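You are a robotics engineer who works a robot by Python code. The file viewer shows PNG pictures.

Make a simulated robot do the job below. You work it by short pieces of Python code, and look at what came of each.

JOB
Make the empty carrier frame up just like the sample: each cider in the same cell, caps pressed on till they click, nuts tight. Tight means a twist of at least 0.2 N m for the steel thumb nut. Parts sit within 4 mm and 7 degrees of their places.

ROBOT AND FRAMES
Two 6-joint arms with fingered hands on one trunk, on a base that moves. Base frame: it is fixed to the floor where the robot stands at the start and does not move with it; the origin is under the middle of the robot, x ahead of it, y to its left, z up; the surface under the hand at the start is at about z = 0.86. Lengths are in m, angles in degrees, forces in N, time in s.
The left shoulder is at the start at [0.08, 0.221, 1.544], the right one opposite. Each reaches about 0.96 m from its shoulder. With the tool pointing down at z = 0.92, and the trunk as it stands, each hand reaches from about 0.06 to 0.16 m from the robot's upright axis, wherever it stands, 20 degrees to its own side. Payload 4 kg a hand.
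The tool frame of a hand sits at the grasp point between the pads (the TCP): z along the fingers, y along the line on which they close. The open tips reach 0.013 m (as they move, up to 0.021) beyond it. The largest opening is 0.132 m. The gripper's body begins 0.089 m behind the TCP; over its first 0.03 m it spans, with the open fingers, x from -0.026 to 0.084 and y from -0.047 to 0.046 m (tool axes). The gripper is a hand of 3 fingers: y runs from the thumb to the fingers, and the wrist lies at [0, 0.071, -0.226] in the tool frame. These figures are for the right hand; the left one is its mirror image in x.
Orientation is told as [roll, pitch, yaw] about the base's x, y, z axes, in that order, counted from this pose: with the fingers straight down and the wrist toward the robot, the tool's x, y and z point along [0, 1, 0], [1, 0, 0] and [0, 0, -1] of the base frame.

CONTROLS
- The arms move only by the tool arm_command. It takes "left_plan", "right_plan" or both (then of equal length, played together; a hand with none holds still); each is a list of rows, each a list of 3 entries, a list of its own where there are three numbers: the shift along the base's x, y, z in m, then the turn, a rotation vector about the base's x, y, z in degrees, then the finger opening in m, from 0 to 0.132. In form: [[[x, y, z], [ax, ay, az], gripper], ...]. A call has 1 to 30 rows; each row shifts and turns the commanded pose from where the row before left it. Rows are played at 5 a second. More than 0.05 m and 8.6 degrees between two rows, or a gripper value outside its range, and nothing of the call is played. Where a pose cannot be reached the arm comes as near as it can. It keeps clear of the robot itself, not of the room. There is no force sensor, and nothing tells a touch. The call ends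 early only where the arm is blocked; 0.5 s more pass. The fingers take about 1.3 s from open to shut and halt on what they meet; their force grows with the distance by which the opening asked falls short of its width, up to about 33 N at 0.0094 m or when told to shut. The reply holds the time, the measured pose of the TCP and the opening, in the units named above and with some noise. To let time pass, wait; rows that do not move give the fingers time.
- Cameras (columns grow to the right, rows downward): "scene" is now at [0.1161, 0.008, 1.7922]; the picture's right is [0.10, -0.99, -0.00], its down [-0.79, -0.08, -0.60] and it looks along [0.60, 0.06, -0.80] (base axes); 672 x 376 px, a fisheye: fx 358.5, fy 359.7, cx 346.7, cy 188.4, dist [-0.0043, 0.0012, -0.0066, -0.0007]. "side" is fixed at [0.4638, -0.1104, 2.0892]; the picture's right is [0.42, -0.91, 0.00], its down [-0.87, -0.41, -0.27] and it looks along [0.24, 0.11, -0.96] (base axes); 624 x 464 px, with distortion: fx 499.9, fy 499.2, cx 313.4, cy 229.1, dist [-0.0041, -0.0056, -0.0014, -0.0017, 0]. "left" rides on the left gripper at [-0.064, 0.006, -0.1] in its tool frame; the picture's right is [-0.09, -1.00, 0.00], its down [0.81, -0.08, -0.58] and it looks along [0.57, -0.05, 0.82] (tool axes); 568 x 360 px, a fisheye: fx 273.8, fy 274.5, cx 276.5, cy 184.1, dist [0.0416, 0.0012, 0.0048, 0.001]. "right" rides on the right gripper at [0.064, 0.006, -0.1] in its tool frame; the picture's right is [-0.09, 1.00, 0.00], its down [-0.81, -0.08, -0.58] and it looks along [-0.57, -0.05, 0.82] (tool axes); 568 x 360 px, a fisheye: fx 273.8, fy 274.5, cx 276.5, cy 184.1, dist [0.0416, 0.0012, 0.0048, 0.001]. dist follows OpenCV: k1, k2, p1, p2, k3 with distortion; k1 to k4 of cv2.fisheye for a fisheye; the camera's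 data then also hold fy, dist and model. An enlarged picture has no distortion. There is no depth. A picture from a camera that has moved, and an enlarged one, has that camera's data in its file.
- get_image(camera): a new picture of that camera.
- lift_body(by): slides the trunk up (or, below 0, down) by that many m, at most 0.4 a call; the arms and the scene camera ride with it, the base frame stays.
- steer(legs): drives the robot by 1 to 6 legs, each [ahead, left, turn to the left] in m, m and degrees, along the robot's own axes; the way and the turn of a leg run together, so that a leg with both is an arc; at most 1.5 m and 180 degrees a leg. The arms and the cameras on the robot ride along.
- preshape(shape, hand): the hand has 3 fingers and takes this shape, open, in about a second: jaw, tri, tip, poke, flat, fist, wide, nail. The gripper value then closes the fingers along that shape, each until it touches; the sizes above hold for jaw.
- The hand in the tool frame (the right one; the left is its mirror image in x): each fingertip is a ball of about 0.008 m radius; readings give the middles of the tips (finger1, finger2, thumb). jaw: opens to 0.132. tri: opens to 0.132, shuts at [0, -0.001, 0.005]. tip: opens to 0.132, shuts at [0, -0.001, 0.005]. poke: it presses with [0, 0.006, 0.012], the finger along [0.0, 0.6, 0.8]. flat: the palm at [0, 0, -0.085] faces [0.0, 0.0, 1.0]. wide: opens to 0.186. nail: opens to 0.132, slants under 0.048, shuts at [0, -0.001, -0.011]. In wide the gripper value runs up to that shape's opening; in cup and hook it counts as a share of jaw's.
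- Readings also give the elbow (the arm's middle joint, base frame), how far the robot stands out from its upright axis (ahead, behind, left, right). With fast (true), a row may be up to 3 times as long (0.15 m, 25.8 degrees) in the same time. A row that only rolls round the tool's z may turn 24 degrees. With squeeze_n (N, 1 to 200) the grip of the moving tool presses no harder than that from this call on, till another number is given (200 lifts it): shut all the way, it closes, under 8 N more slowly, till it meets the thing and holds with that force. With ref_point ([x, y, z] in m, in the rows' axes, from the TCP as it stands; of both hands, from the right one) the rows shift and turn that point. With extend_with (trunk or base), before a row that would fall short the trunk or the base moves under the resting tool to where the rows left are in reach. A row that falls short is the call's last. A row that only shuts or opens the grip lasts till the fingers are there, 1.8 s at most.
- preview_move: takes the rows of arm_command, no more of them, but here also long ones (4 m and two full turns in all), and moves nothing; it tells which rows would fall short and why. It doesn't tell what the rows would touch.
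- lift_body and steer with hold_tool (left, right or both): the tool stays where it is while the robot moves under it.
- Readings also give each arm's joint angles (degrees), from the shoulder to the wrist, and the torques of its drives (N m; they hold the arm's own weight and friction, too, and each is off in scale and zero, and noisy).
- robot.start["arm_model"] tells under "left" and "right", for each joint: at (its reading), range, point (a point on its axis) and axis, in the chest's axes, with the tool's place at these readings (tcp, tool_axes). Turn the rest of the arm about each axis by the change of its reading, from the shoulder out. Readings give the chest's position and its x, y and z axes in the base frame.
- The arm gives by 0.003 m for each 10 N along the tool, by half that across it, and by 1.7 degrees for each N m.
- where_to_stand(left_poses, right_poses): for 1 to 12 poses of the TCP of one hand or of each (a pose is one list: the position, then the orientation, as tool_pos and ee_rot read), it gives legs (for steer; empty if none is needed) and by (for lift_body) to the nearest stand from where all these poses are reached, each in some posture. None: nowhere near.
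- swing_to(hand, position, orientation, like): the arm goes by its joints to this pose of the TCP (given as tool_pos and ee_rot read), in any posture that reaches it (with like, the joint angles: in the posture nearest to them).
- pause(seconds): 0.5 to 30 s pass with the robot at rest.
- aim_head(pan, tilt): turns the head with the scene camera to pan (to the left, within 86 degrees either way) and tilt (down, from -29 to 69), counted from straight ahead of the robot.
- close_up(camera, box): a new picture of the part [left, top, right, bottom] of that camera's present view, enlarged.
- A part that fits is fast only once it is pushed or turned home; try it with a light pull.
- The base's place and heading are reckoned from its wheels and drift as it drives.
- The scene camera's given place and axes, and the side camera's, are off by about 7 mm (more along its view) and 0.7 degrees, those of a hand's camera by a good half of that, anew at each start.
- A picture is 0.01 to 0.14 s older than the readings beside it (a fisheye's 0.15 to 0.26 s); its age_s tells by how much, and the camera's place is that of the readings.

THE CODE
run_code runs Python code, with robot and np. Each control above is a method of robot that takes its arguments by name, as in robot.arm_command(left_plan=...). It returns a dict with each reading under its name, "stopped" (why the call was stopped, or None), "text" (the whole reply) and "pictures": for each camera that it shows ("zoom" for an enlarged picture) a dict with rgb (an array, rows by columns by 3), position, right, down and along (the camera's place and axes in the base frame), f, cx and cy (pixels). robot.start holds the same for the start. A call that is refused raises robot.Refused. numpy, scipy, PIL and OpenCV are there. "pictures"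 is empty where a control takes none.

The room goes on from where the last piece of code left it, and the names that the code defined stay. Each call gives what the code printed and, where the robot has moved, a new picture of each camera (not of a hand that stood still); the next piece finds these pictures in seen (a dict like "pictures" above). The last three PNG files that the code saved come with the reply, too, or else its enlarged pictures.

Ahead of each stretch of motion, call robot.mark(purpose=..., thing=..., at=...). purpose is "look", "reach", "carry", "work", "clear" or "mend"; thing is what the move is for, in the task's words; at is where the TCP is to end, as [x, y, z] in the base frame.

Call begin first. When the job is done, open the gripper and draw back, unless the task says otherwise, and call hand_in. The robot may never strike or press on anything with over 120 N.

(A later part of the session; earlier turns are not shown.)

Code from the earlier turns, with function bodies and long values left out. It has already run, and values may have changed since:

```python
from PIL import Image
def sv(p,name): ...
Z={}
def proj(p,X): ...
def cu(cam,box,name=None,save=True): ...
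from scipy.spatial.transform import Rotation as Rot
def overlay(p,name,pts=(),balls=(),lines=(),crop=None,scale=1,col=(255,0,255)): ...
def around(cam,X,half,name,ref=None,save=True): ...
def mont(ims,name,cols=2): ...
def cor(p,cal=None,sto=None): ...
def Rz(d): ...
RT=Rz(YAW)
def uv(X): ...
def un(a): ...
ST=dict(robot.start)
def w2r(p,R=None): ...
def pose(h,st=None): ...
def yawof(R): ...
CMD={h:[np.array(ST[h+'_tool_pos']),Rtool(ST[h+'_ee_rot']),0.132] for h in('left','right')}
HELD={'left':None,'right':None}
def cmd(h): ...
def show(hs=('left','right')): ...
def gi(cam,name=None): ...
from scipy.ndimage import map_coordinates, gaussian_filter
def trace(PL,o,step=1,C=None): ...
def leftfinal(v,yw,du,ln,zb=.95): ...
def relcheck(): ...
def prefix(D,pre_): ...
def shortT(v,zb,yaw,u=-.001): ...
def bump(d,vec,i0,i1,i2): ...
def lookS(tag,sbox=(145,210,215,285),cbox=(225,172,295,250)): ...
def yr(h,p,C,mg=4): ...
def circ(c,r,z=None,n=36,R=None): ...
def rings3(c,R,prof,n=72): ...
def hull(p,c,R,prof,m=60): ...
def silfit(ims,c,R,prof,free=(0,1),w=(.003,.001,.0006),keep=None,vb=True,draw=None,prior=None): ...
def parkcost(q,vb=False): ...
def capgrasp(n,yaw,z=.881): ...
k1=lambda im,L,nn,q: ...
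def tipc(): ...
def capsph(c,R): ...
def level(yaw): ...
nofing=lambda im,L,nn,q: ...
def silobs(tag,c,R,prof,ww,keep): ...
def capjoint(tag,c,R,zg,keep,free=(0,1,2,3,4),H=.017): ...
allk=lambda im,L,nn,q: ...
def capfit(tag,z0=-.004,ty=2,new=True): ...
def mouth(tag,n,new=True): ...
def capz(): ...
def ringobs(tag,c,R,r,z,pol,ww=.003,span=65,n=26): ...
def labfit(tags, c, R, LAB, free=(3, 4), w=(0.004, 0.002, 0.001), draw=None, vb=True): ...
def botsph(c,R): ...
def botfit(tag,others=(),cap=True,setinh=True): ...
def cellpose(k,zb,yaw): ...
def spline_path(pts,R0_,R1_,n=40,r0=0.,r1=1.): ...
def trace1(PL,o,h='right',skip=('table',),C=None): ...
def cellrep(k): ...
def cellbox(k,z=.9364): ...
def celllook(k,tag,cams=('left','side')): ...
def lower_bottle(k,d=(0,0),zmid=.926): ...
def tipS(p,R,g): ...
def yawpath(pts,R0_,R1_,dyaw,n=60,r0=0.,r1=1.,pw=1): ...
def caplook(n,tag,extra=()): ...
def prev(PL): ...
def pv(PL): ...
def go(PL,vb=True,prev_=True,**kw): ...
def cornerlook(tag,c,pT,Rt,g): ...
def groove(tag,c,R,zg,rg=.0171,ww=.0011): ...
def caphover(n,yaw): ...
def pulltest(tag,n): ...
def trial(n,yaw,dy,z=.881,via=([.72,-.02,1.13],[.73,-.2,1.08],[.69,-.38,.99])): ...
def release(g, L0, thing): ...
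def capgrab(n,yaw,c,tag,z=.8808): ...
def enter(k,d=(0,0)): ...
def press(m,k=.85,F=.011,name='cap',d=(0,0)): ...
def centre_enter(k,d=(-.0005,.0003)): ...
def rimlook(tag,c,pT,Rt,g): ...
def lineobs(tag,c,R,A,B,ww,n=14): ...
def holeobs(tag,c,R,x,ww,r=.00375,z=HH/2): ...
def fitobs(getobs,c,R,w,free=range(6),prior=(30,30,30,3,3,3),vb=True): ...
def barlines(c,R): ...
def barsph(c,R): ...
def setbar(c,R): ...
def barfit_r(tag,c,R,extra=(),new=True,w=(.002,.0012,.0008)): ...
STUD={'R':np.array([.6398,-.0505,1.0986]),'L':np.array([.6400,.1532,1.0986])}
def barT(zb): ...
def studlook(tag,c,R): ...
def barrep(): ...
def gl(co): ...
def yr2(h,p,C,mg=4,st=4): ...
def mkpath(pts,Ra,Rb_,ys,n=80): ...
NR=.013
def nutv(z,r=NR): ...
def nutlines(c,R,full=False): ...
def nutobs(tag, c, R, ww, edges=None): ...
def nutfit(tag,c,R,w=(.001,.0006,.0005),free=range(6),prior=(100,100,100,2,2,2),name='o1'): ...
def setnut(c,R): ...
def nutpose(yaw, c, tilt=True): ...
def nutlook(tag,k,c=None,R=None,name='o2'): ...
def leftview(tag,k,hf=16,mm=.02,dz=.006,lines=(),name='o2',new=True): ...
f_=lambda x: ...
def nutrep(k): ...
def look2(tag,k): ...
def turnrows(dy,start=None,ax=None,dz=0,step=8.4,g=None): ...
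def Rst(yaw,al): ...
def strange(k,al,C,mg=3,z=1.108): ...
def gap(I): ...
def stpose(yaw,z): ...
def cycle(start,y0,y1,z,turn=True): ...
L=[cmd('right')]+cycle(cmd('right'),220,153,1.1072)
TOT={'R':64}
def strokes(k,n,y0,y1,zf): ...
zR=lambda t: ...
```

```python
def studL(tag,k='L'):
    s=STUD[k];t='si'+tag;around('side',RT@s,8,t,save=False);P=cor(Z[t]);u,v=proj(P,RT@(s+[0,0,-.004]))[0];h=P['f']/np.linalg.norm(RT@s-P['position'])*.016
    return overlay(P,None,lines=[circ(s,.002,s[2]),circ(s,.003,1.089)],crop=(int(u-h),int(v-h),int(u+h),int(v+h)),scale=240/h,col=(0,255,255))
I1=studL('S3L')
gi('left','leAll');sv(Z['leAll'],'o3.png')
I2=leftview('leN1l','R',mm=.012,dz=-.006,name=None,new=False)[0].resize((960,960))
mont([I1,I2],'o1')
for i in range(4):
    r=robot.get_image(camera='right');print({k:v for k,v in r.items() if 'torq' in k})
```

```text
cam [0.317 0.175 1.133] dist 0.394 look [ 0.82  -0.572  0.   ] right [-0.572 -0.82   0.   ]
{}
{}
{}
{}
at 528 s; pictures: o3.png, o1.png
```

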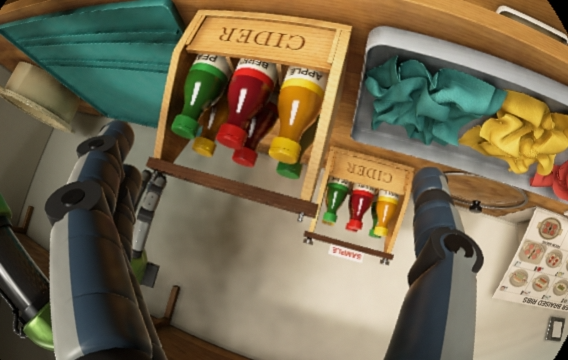

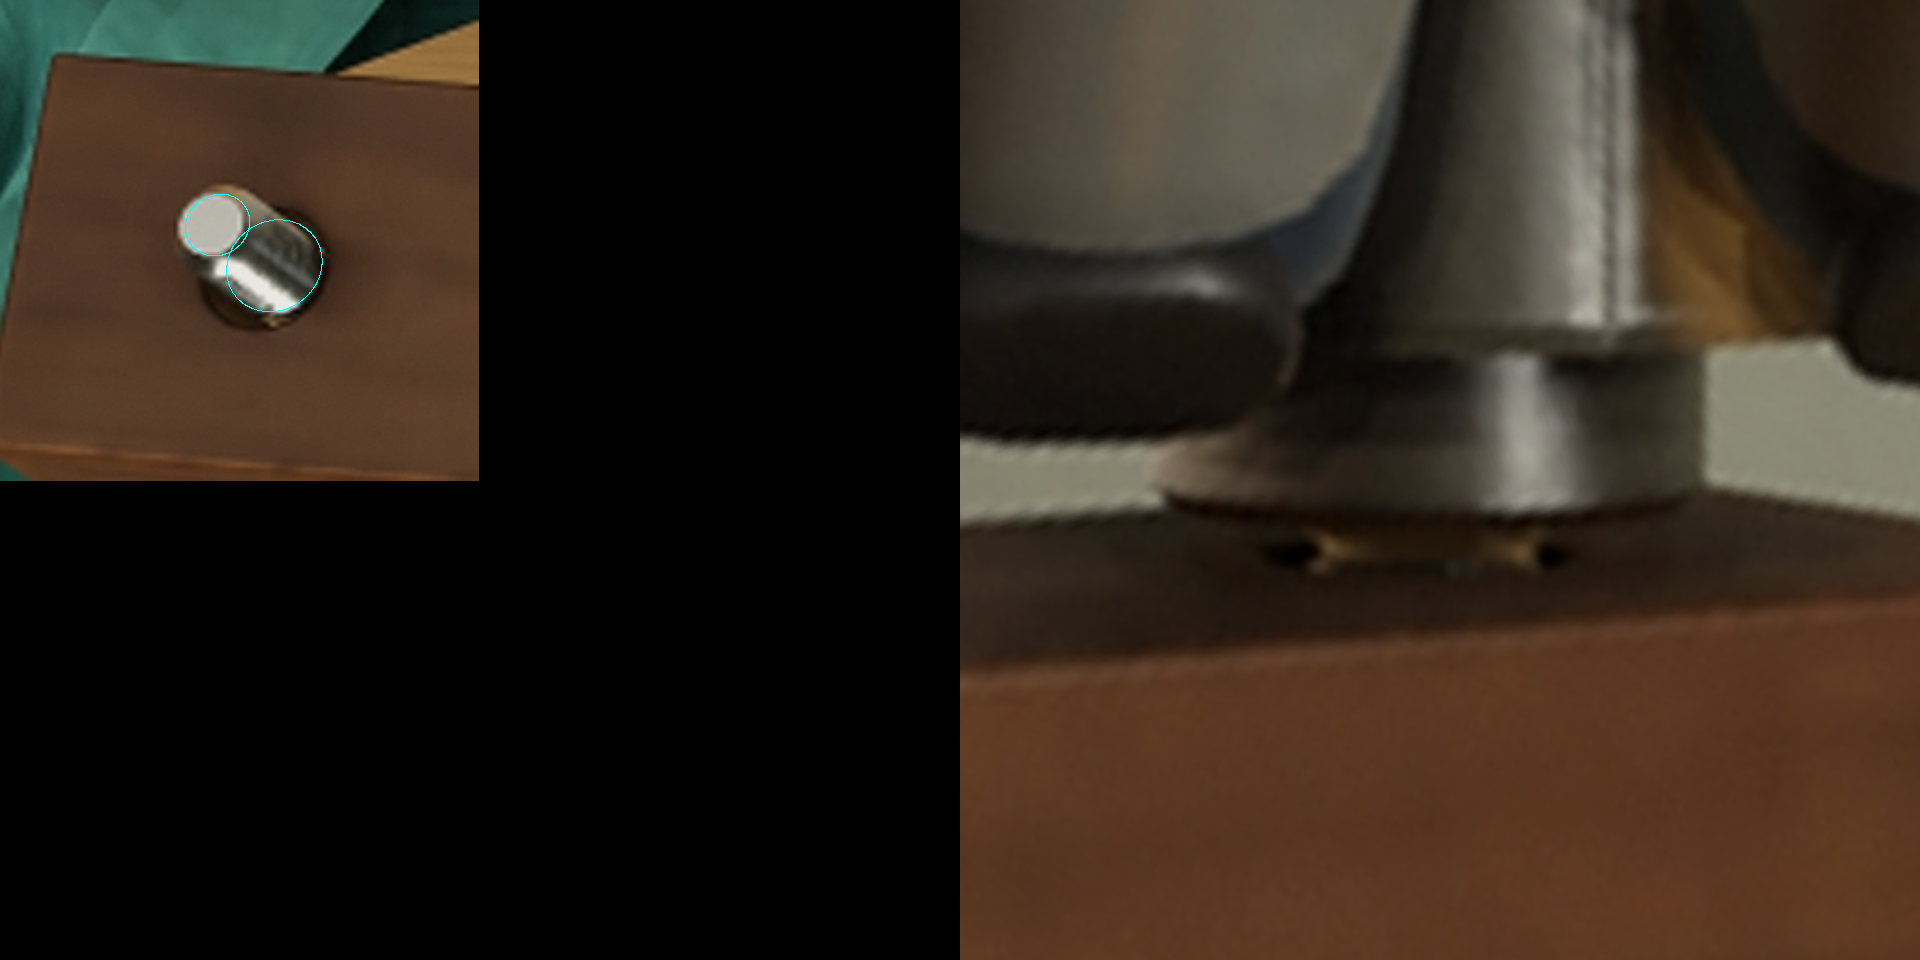

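```python
ims=[]
for i,(u,v) in enumerate([(308,241),(385,261)]):
    P=cu('left',[u-12,v-12,u+12,v+12],'leSam%d'%i,False);ims.append(Image.fromarray(P['rgb']).rotate(180+15,Image.BICUBIC).resize((900,900),Image.BICUBIC))
mont(ims,'o1')
```

```text
at 528 s; pictures: o1.png
```

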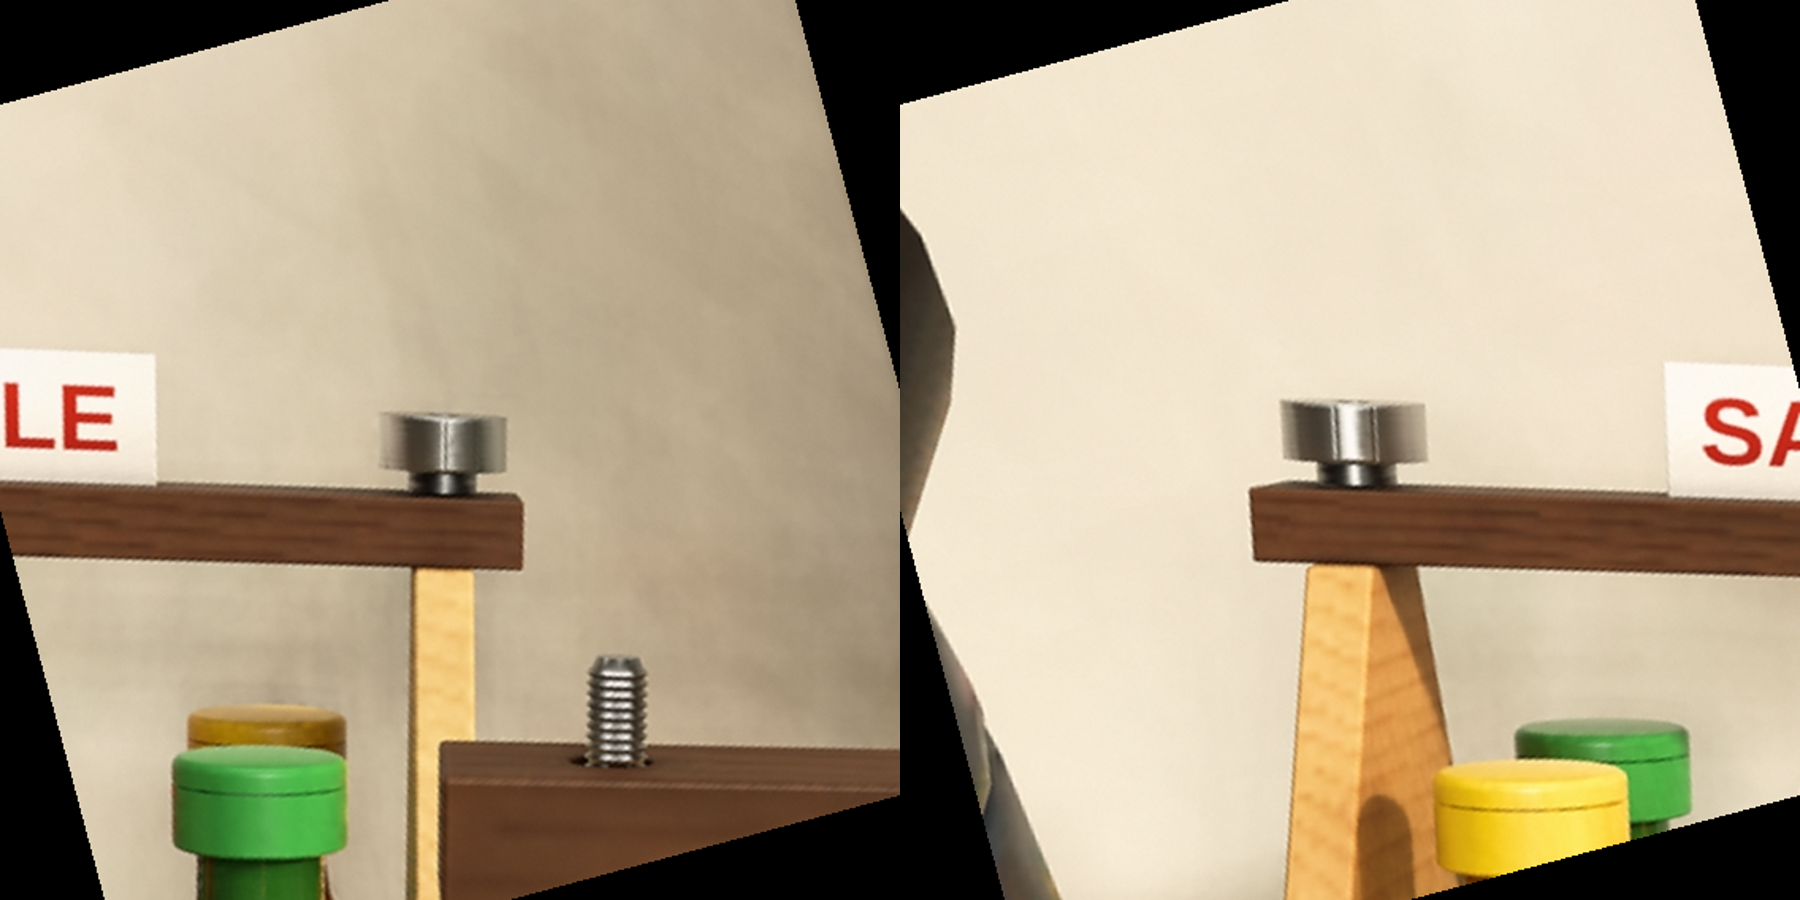

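```python
def nutang(tag):
    # turn of the 12-sided head about the vertical in the table frame (mod 30) and its centre, from the right camera
    P=cor(Z[tag]);G=gaussian_filter(np.sqrt(P['rgb'].astype(float)),(1.,1.,0));return G
L=[cmd('right')]+cycle(cmd('right'),220,153,zR(TOT['R']))
go({'right':L[:7]},prev_=False);print(ST['right_fingertips'],ST['right_joint torques']);cu('right',[235,125,335,225],'rA',False)
go({'right':L[6:9]},prev_=False);print(ST['right_fingertips'],ST['right_joint torques']);cu('right',[235,125,335,225],'rB',False)
mont([Image.fromarray(Z[t]['rgb']).resize((908,908),Image.BICUBIC) for t in('rA','rB')],'o1')
```

```text
right p [ 0.6386 -0.0505  1.1089] yaw -139.6 z [-0.007 -0.    -1.   ] err mm [-3.5 -0.5  2.8] deg [-0.   0.4  0.4] g 0.019 q [ -24.7   10.6  112.5   -9.4  -84.3 -167.2]
[[0.0115, 0.015, 0.0055], [-0.0117, 0.0143, 0.0056], [0.0008, -0.0187, 0.0032]] [-0.21, 12.7, -1.43, 8.17, -0.12, 0.64, -0.23]
right p [ 0.6382 -0.0507  1.1072] yaw -156.5 z [-0.001  0.004 -1.   ] err mm [-4.  -0.3  1.1] deg [0.2 0.1 0.2] g 0.0183 q [ -27.3   11.6  111.1  -21.3  -87.9 -151.3]
[[0.0115, 0.015, 0.0055], [-0.0117, 0.0143, 0.0056], [0.0008, -0.0187, 0.0032]] [-0.19, 13.86, -1.09, 6.97, -0.56, 0.28, -0.22]
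at 533 s; pictures: scene, right, side, o1.png
```

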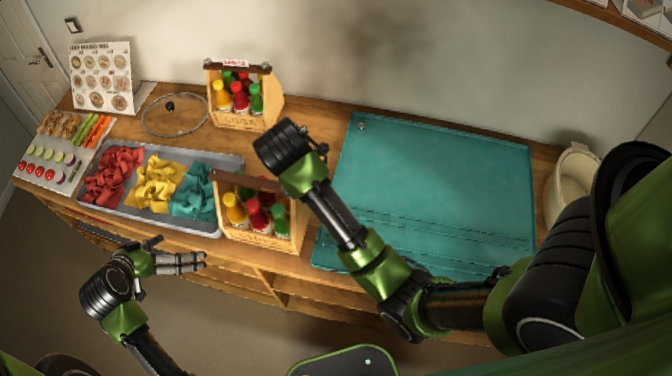

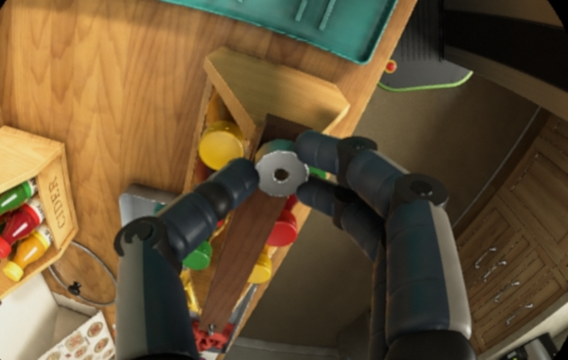

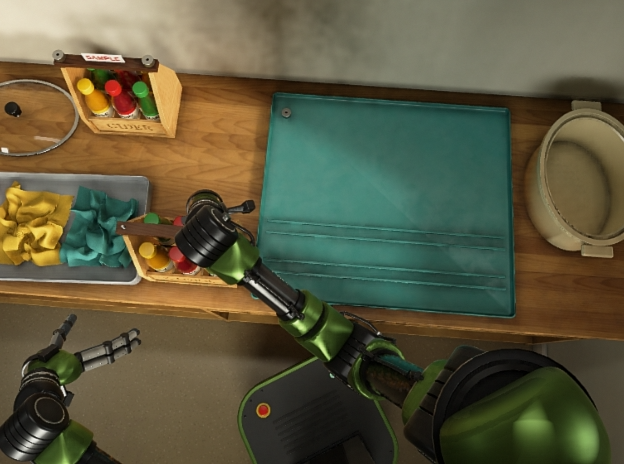

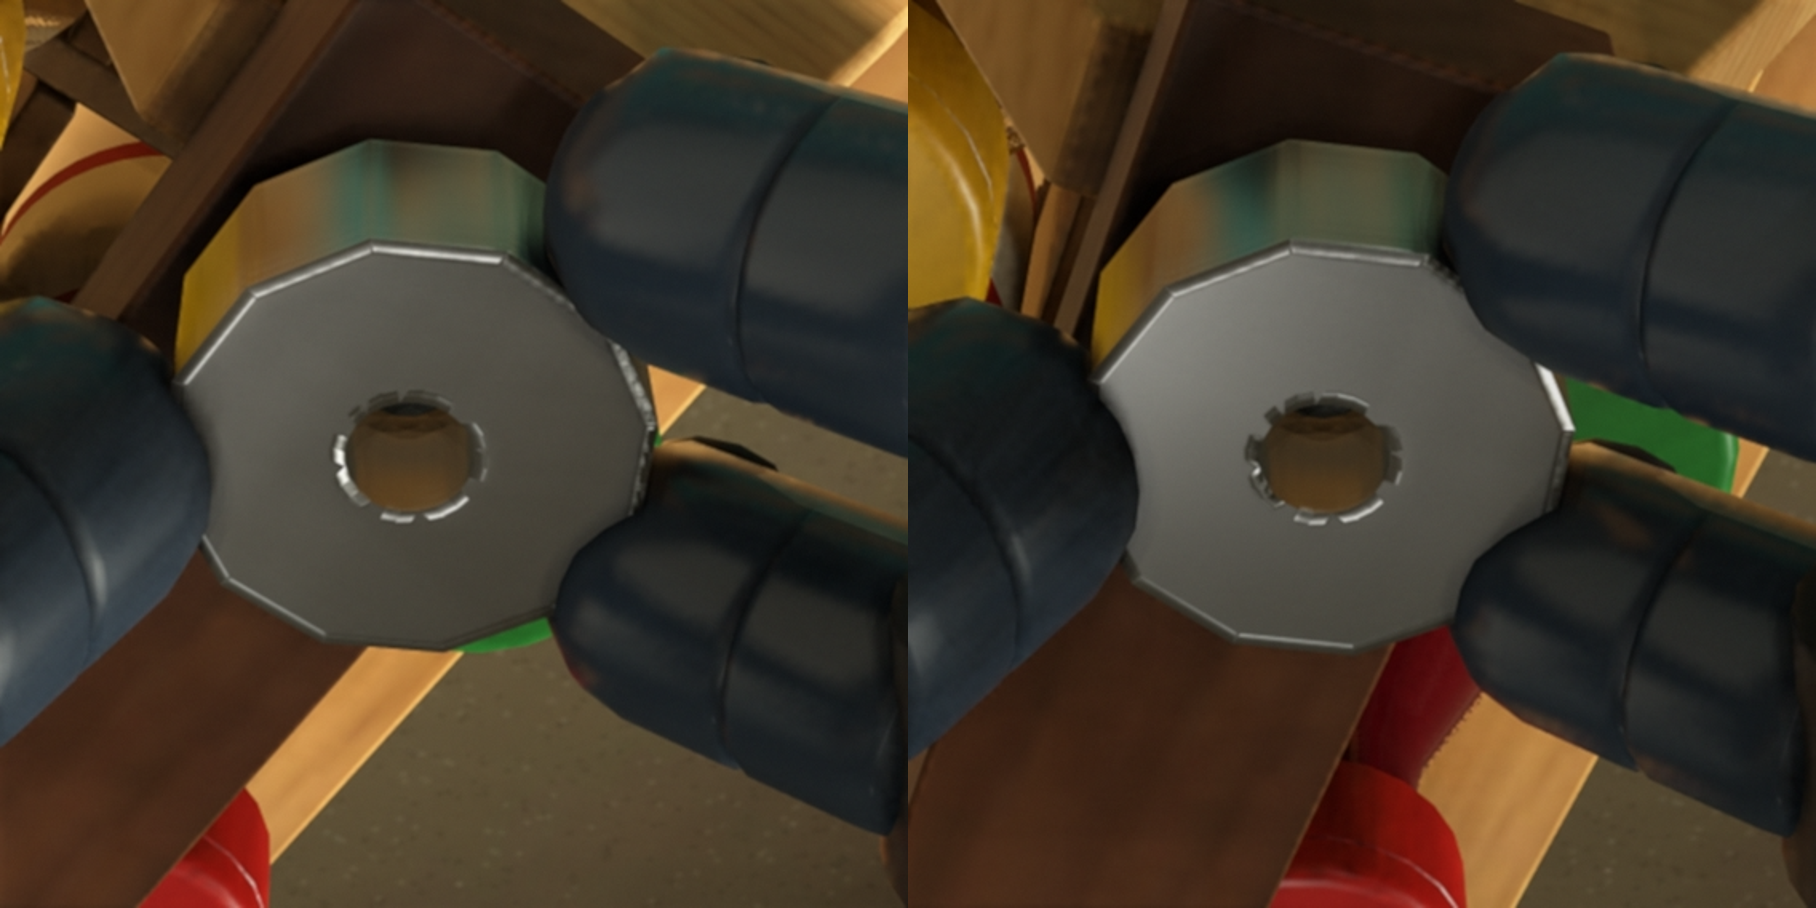

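```python
def torows(L):
    Lr=[(*w2r(p,R),g) for p,R,g in L];p0=Lr[0][0];Lr=[(p0+np.round(p-p0,4),R,g) for p,R,g in Lr]
    return [[np.round(b[0]-a[0],4).tolist(),np.degrees(Rot.from_matrix(b[1]@a[1].T).as_rotvec()).tolist(),float(np.clip(b[2],0,0.132))] for a,b in zip(Lr[:-1],Lr[1:])],Lr
go({'right':L[8:]},prev_=False);TOT['R']+=67
def shiftcmd(d):
    p,R,g=cmd('right');CMD['right'][0]=w2r(p+np.array(d),R)[0]
shiftcmd([-.0018,0,.0015])
strokes('R',4,220,153,zR);look2('N1m','R')
```

```text
right p [ 0.6395 -0.0518  1.1078] yaw 153.2 z [-0.002  0.005 -1.   ] err mm [-2.7 -0.4  1.8] deg [0.3 0.1 0.2] g 0.0178 q [ -30.9   18.8  100.9  -43.3 -111.2 -110.9]
right p [ 0.6381 -0.0517  1.1087] yaw 153.2 z [-0.004  0.002 -1.   ] err mm [-4.1 -0.4  3. ] deg [0.1 0.2 0.2] g 0.0187 q [ -30.8   19.   100.3  -43.2 -111.1 -110.8]
total {'R': 1404} torq [0.4, 15.15, -1.13, 6.16, -0.53, 0.6, -0.11] tips [[0.012, 0.0149, 0.0049], [-0.0122, 0.0164, 0.0049], [0.0004, -0.0183, 0.0032]]
cam [0.317 0.177 1.134] dist 0.395 look [ 0.818 -0.575  0.   ] right [-0.575 -0.818  0.   ]
at 555 s; pictures: scene, right, side, o1.png
```

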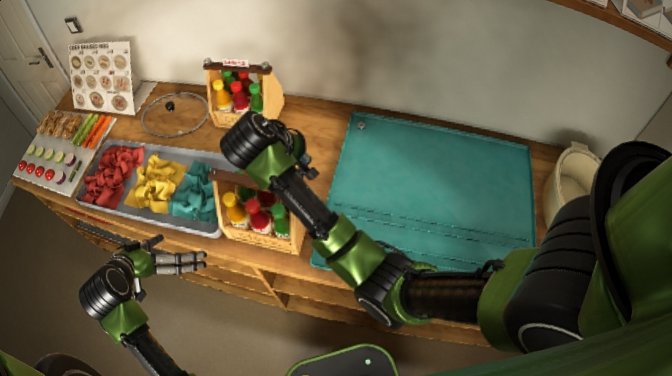

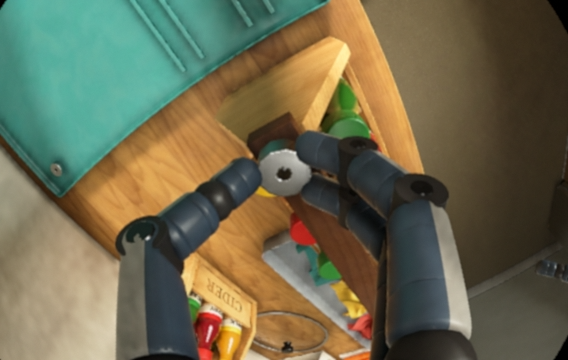

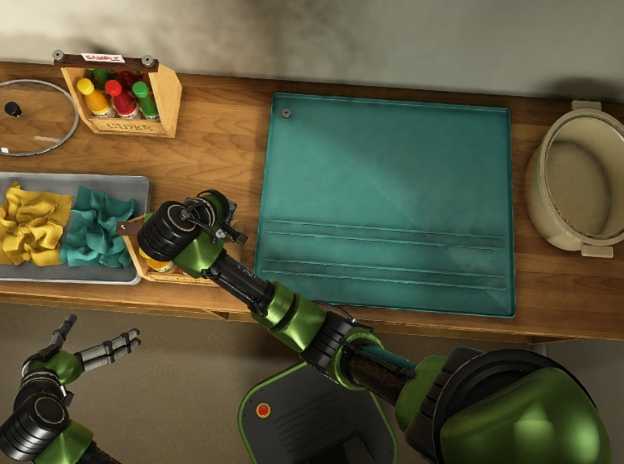

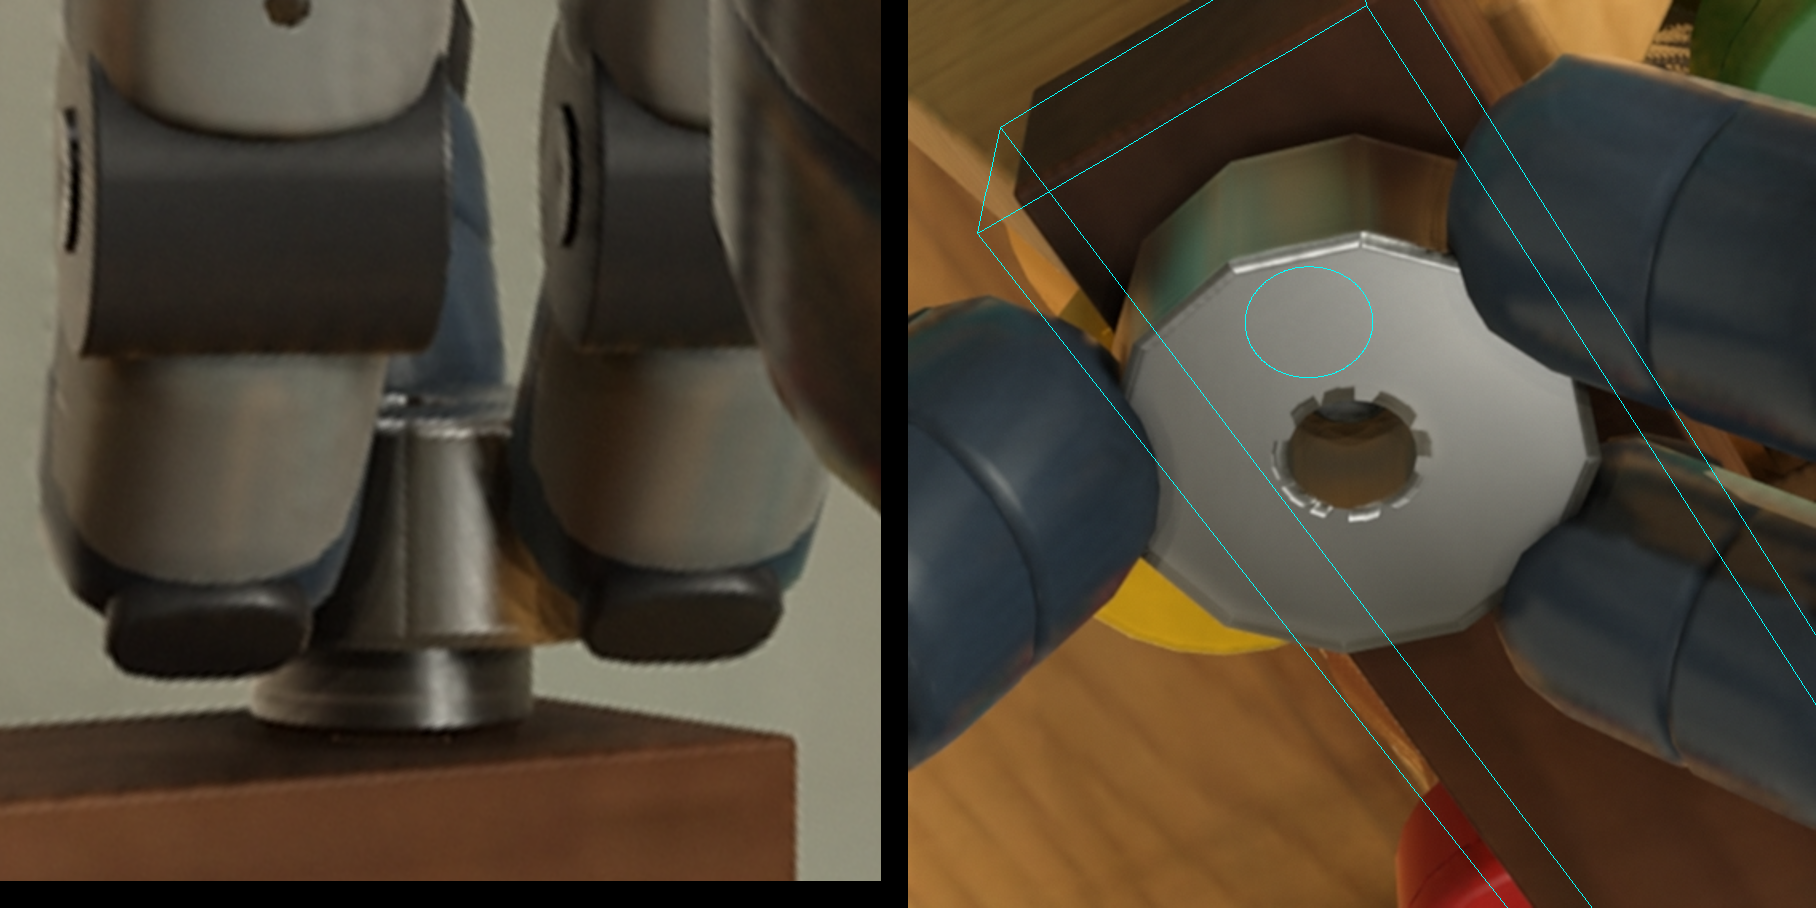

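```python
def headang(tag,new=True,c0=None,show_=None):
    # angle (mod 30) of the 12-sided head in the table frame, from the top face's outline
    if new: cu('right',[235,125,335,225],tag,False)
    P=cor(Z[tag]);G=gaussian_filter(np.sqrt(P['rgb'].astype(float)),(1.2,1.2,0));gy,gx=np.gradient(G,axis=(0,1))
    p_,R_=pose('right');best=[]
    V=nutv(0,NR);t=np.linspace(.12,.88,7);E=np.concatenate([V[i]+(V[i+1]-V[i])*t[:,None] for i in range(12)]);Nn=np.repeat([un(V[i]+V[i+1]) for i in range(12)],7,0)
    o_=uv(P['position'])
    def sc(x):
        R=Rz(x[3]);c=p_+np.array(x[:3]);W=E@R.T+c;nw=Nn@R.T;face=nw@un(o_-c);tl=nw@R_;vis=np.abs(tl[:,0])>.6
        W=np.vstack([W[vis],W[vis&(face>0)]-[0,0,.010]]);nw=np.vstack([nw[vis],nw[vis&(face>0)]])
        tw=np.c_[-nw[:,1],nw[:,0],0*nw[:,0]];q=proj(P,W@RT.T);q2=proj(P,(W+tw*.001)@RT.T)-q;q2/=np.linalg.norm(q2,axis=1)[:,None]
        v=np.sqrt(sum((map_coordinates(gx[...,j],[q[:,1],q[:,0]],order=1)*q2[:,1]-map_coordinates(gy[...,j],[q[:,1],q[:,0]],order=1)*q2[:,0])**2 for j in range(3)))
        return -np.mean(np.sqrt(v))
    from scipy.optimize import differential_evolution as de
    r=de(sc,[(-.004,.004),(-.004,.004),(-.007,.003),(-2,32)],seed=1,popsize=25,maxiter=60,tol=1e-4,polish=False);x=r.x
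    if show_ is not None: show_.append(overlay(P,None,lines=nutlines(p_+x[:3]-[0,0,.005],Rz(x[3])),scale=1.1,col=(0,255,255)))
    print(tag,'head %.1f'%(x[3]%30),'hand %.1f'%(yawof(R_)%360),'in hand %.1f'%((x[3]-yawof(R_))%30),'top in tool',(R_.T@x[:3]*1000).round(1),'torq',ST['right_joint torques'],'tips',ST['right_fingertips'])
    return (x[3]-yawof(R_))%30
def stroke1(k,y0,y1,z,ims,**kw):
    L=[cmd('right')]+cycle(cmd('right'),y0,y1,z);m=max(i for i,x in enumerate(L) if x[2]>0)+1
    go({'right':L[:m+1]},prev_=False,vb=False,**kw);a=headang('hA',show_=ims)
    go({'right':L[m:]},prev_=False,vb=False);b=headang('hB',show_=ims);TOT[k]+=y0-y1;s=(b-a+15)%30-15
    print('slip mod 30: %.1f'%s,'err',((pose('right')[0]-cmd('right')[0])*1000).round(1),np.degrees(Rot.from_matrix(pose('right')[1]@cmd('right')[1].T).as_rotvec()).round(2));return s
ims=[];headang('rN1m',new=False,show_=ims)
s=stroke1('R',220,153,1.1052,ims)
mont(ims,'o1',3)
```

```text
rN1m head 10.0 hand 153.2 in hand 6.9 top in tool [ 1.9  1.3 -0.2] torq [0.4, 15.15, -1.13, 6.16, -0.53, 0.6, -0.11] tips [[0.012, 0.0149, 0.0049], [-0.0122, 0.0164, 0.0049], [0.0004, -0.0183, 0.0032]]
hA head 10.2 hand 220.5 in hand 29.7 top in tool [ 1.3  1.8 -1.1] torq [-0.26, 12.57, -0.69, 7.11, -0.34, 0.53, -0.19] tips [[0.0118, 0.016, 0.0047], [-0.0122, 0.0164, 0.0049], [0.0008, -0.0172, 0.0028]]
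hB head 3.8 hand 153.1 in hand 0.7 top in tool [-1.3  1.3  2.2] torq [-0.99, 15.08, -1.34, 5.64, -0.11, 0.53, 0.01] tips [[0.0121, 0.0143, 0.0048], [-0.0125, 0.015, 0.005], [0.0008, -0.0172, 0.0028]]
slip mod 30: 1.0 err [-2.6 -1.   2. ] [0.06 0.28 0.13]
at 562 s; pictures: scene, side, o1.png
```

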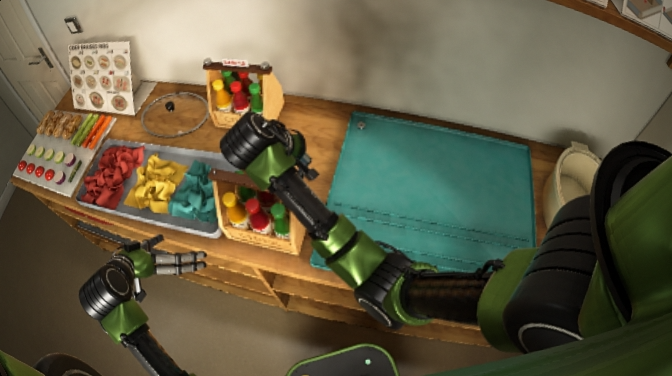

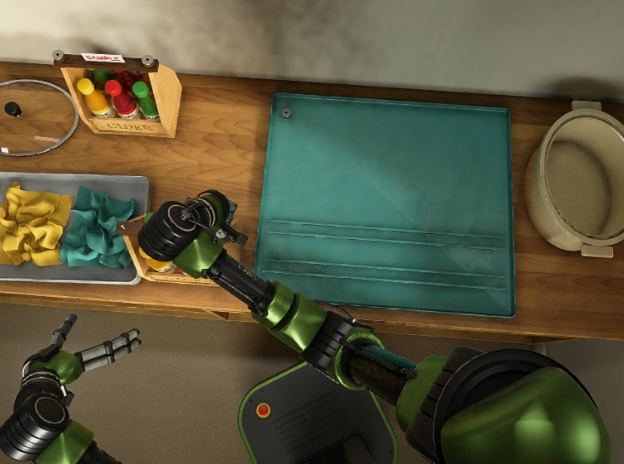

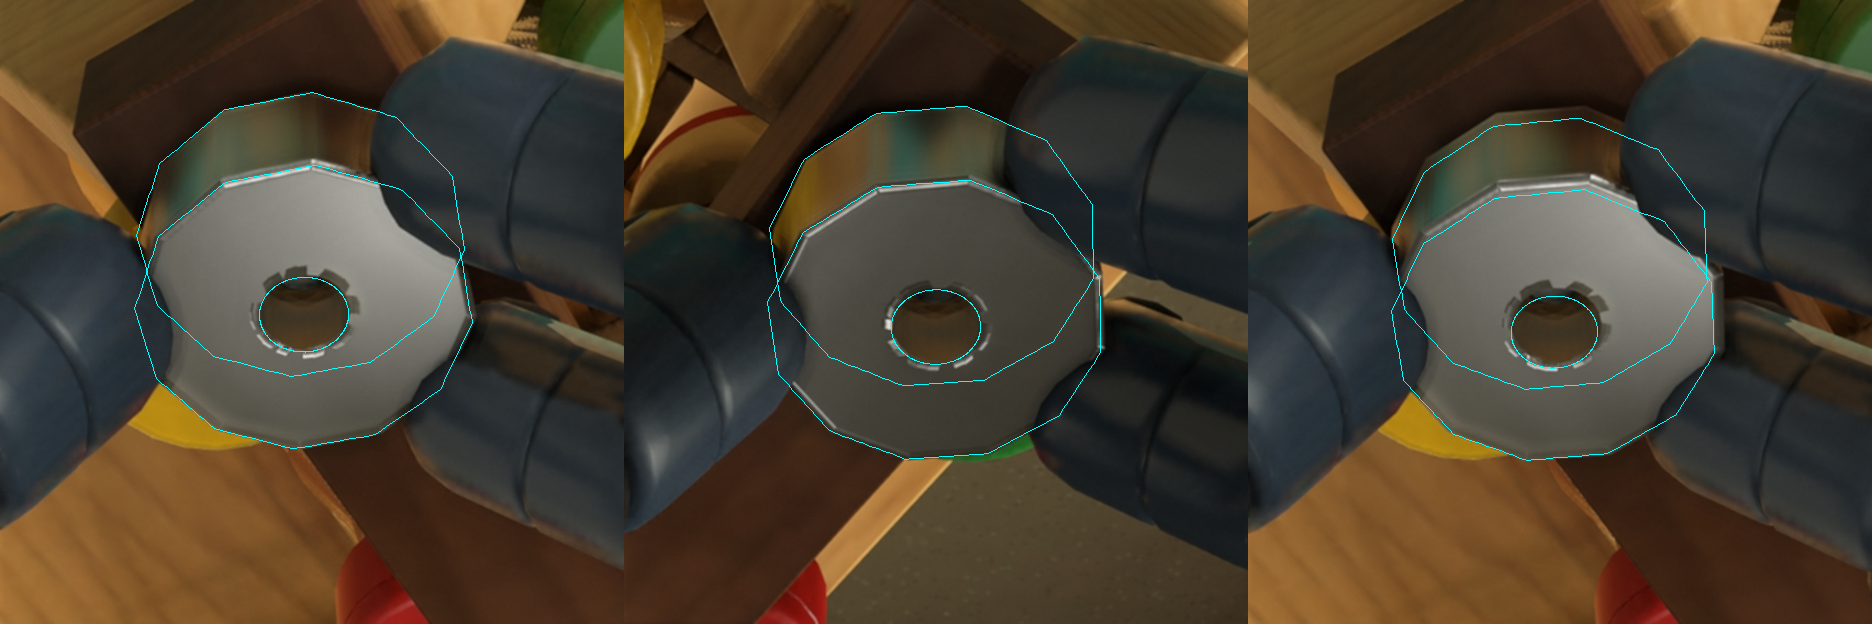

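```python
ims=[];s=stroke1('R',220,153,1.1052,ims)
ims.append(leftview('leN1n','R',hf=22,mm=.012,dz=-.006,name=None)[0].resize((624,624)));mont(ims,'o1',3);print(TOT)
```

```text
hA head 3.4 hand 220.3 in hand 23.1 top in tool [-2.7  2.3  3.5] torq [-0.45, 12.98, -1.18, 7.31, -0.21, 0.77, -0.09] tips [[0.0125, 0.0157, 0.0052], [-0.0116, 0.0177, 0.0049], [0.0004, -0.0157, 0.0033]]
hB head 1.5 hand 153.2 in hand 28.3 top in tool [ 1.3  2.1 -1.7] torq [-0.24, 16.95, -1.43, 7.02, -0.4, 0.64, 0.09] tips [[0.0123, 0.0151, 0.0057], [-0.0121, 0.0172, 0.0051], [0.0004, -0.0157, 0.0033]]
slip mod 30: 5.2 err [-1.5 -0.7  0.8] [0.27 0.22 0.2 ]
cam [0.316 0.174 1.135] dist 0.394 look [ 0.821 -0.571  0.   ] right [-0.571 -0.821  0.   ]
{'R': 1538}
at 567 s; pictures: scene, side, o1.png
```

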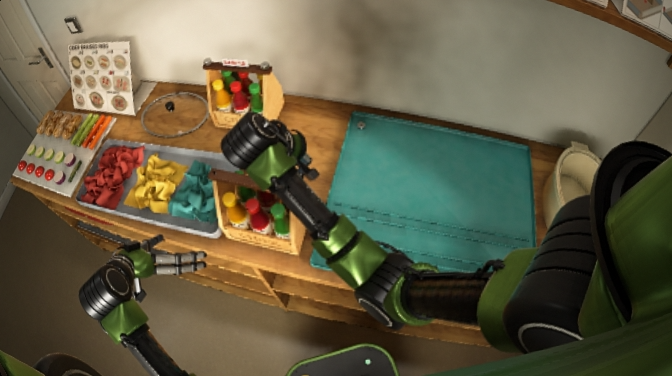

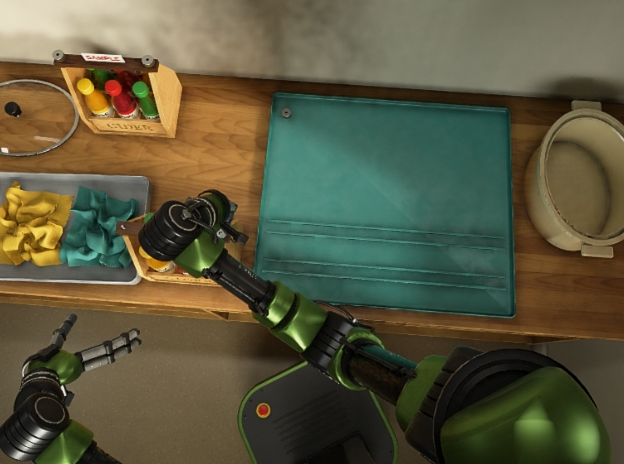

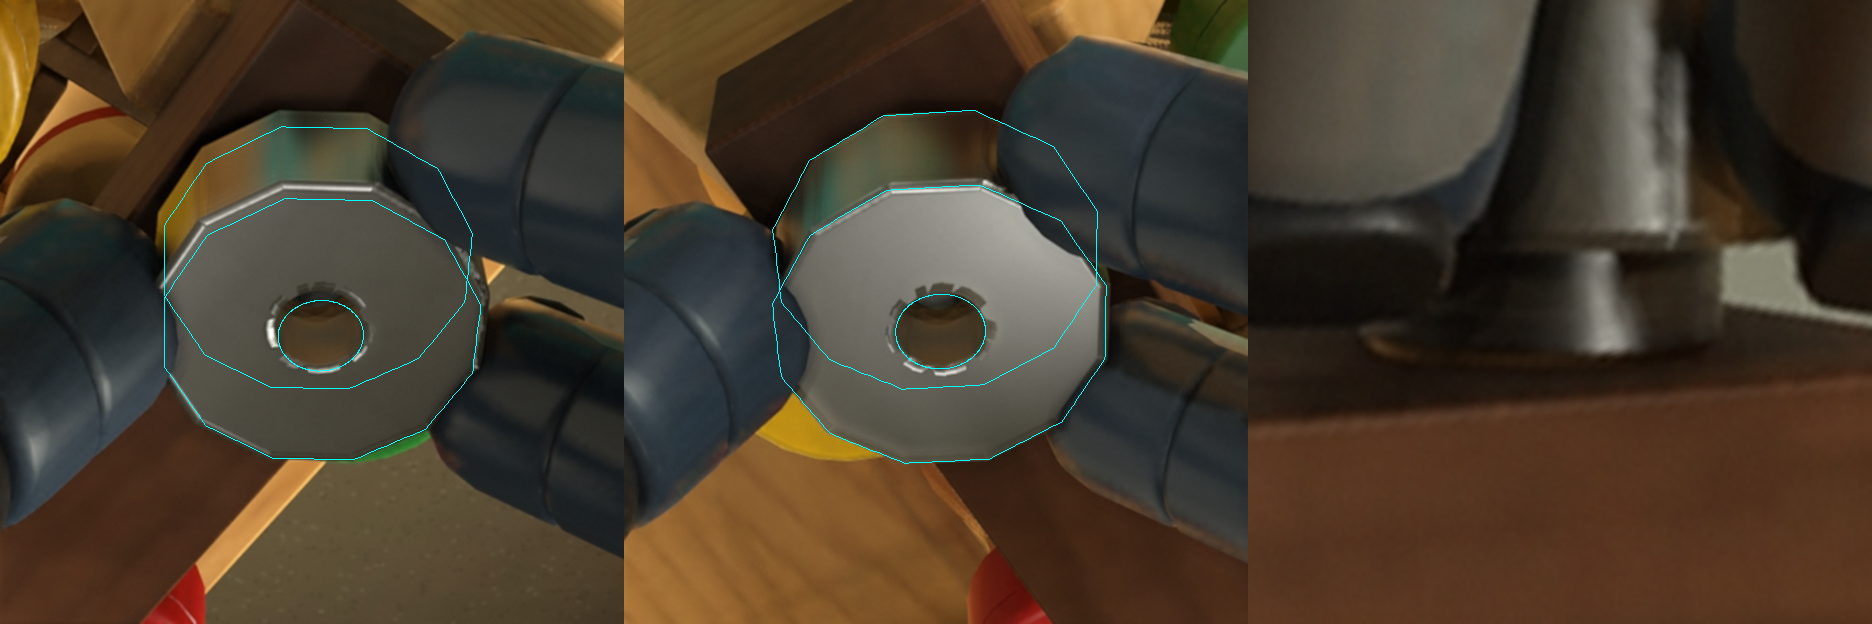

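```python
ims=[]
L=[cmd('right')]+cycle(cmd('right'),220,153,1.1052);m=max(i for i,x in enumerate(L) if x[2]>0)+1
go({'right':L[:m+1]},prev_=False,vb=False,squeeze_n=20);headang('hA',show_=ims)
def yerr(): print('   err',((pose('right')[0]-cmd('right')[0])*1000).round(1),np.degrees(Rot.from_matrix(pose('right')[1]@cmd('right')[1].T).as_rotvec()).round(2),'reading',np.round(ST['right_joint torques'],2))
yerr()
go({'right':L[m:m+3]},prev_=False,vb=False);headang('hB',show_=ims);yerr();ims.append(studL('S4L').resize((624,624)))
mont(ims,'o1',3)
```

```text
hA head 28.8 hand 220.4 in hand 18.4 top in tool [ 0.9  2.2 -1.9] torq [0.07, 13.26, -1.68, 7.45, -0.36, 0.61, -0.09] tips [[0.0123, 0.0151, 0.0057], [-0.0117, 0.0162, 0.0052], [0.0003, -0.017, 0.0034]]
   err [-1.7 -0.8  0.9] [-0.    0.07  0.38] reading [ 0.07 13.26 -1.68  7.45 -0.36  0.61 -0.09]
hB head 12.1 hand 204.0 in hand 18.2 top in tool [ 0.3  2.2 -0.3] torq [-1.29, 14.92, -1.56, 8.66, -0.37, 0.48, -0.2] tips [[0.0123, 0.0151, 0.0057], [-0.0117, 0.0162, 0.0052], [0.0006, -0.0159, 0.0036]]
   err [-2.9 -0.2  1.2] [-0.13  0.23  0.73] reading [-1.29 14.92 -1.56  8.66 -0.37  0.48 -0.2 ]
at 573 s; pictures: scene, right, side, o1.png
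```

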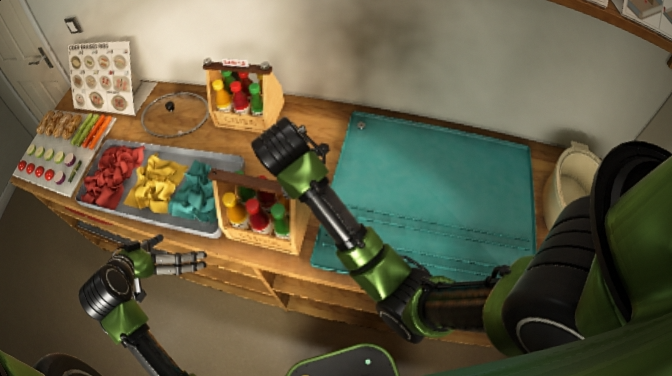

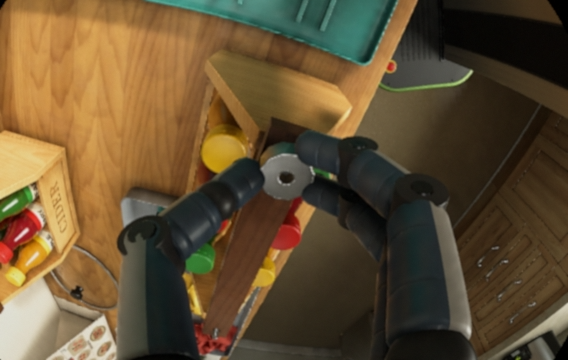

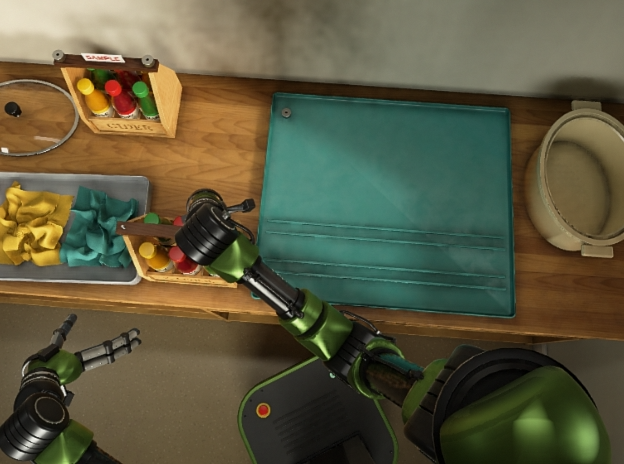

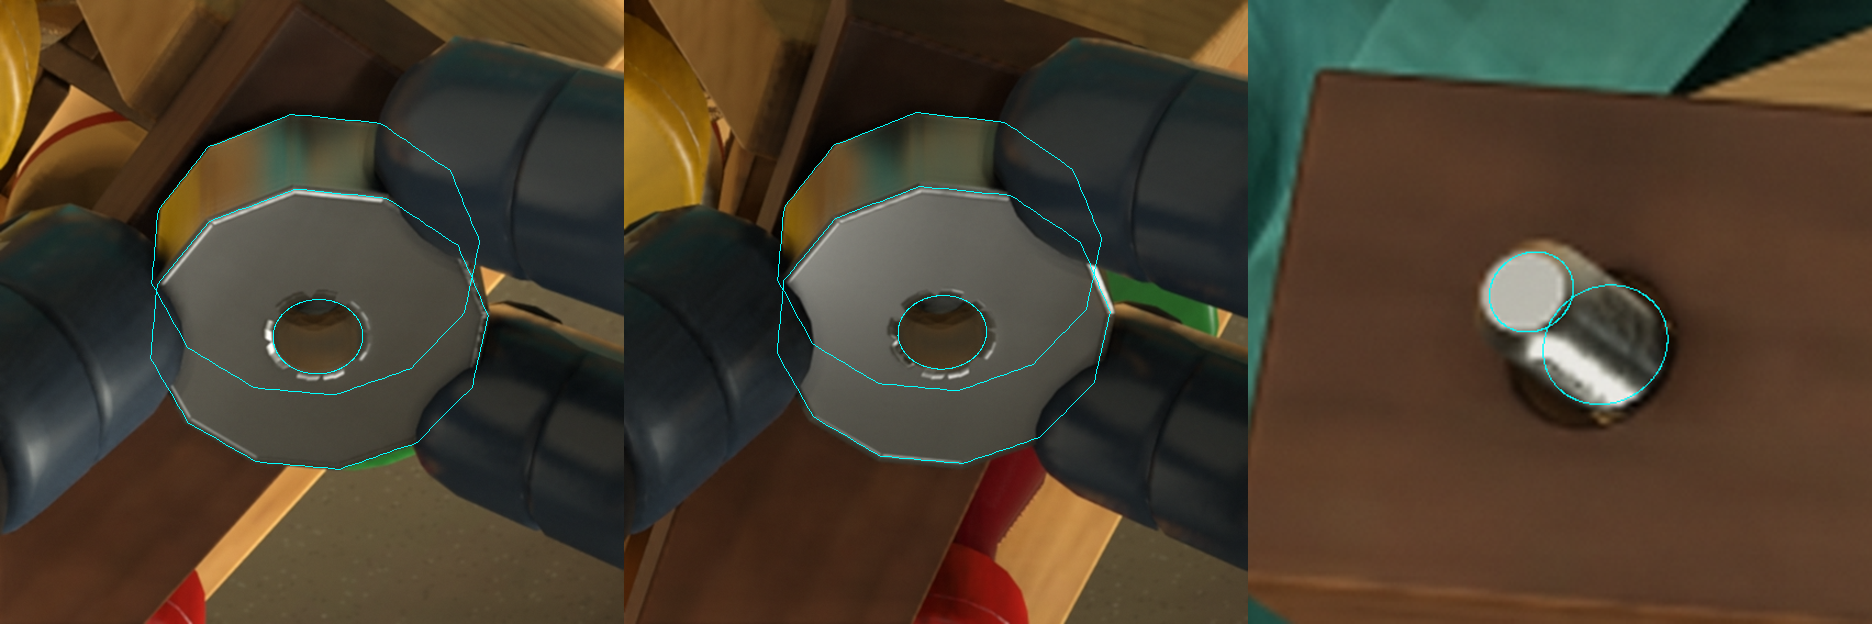

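```python
ims=[]
go({'right':L[m+2:m+6]},prev_=False,vb=False);a=headang('hB',show_=ims);yerr()
if abs((a-18.3+15)%30-15)<2.5:
    go({'right':L[m+5:]},prev_=False,vb=False);a=headang('hC',show_=ims);yerr();print('stroke finished')
ims.append(studL('S4L').resize((624,624)))
mont(ims,'o1',3)
```

```text
hB head 17.3 hand 178.6 in hand 18.7 top in tool [ 1.1  2.4 -1.5] torq [-1.74, 17.84, -0.73, 9.31, -0.33, 0.96, 0.2] tips [[0.0123, 0.0151, 0.0057], [-0.0117, 0.0162, 0.0052], [0.0006, -0.0159, 0.0036]]
   err [-2.3  0.   1.8] [0.05 0.27 0.46] reading [-1.74 17.84 -0.73  9.31 -0.33  0.96  0.2 ]
hC head 27.0 hand 153.9 in hand 23.1 top in tool [ 1.1  2.3 -1.7] torq [-1.37, 18.97, -0.81, 7.6, -0.59, 0.95, 0.38] tips [[0.0123, 0.0151, 0.0057], [-0.0117, 0.0162, 0.0052], [0.0006, -0.0159, 0.0036]]
   err [-3.5 -1.3  0.9] [0.08 0.12 0.91] reading [-1.37 18.97 -0.81  7.6  -0.59  0.95  0.38]
stroke finished
at 575 s; pictures: scene, right, side, o1.png
```

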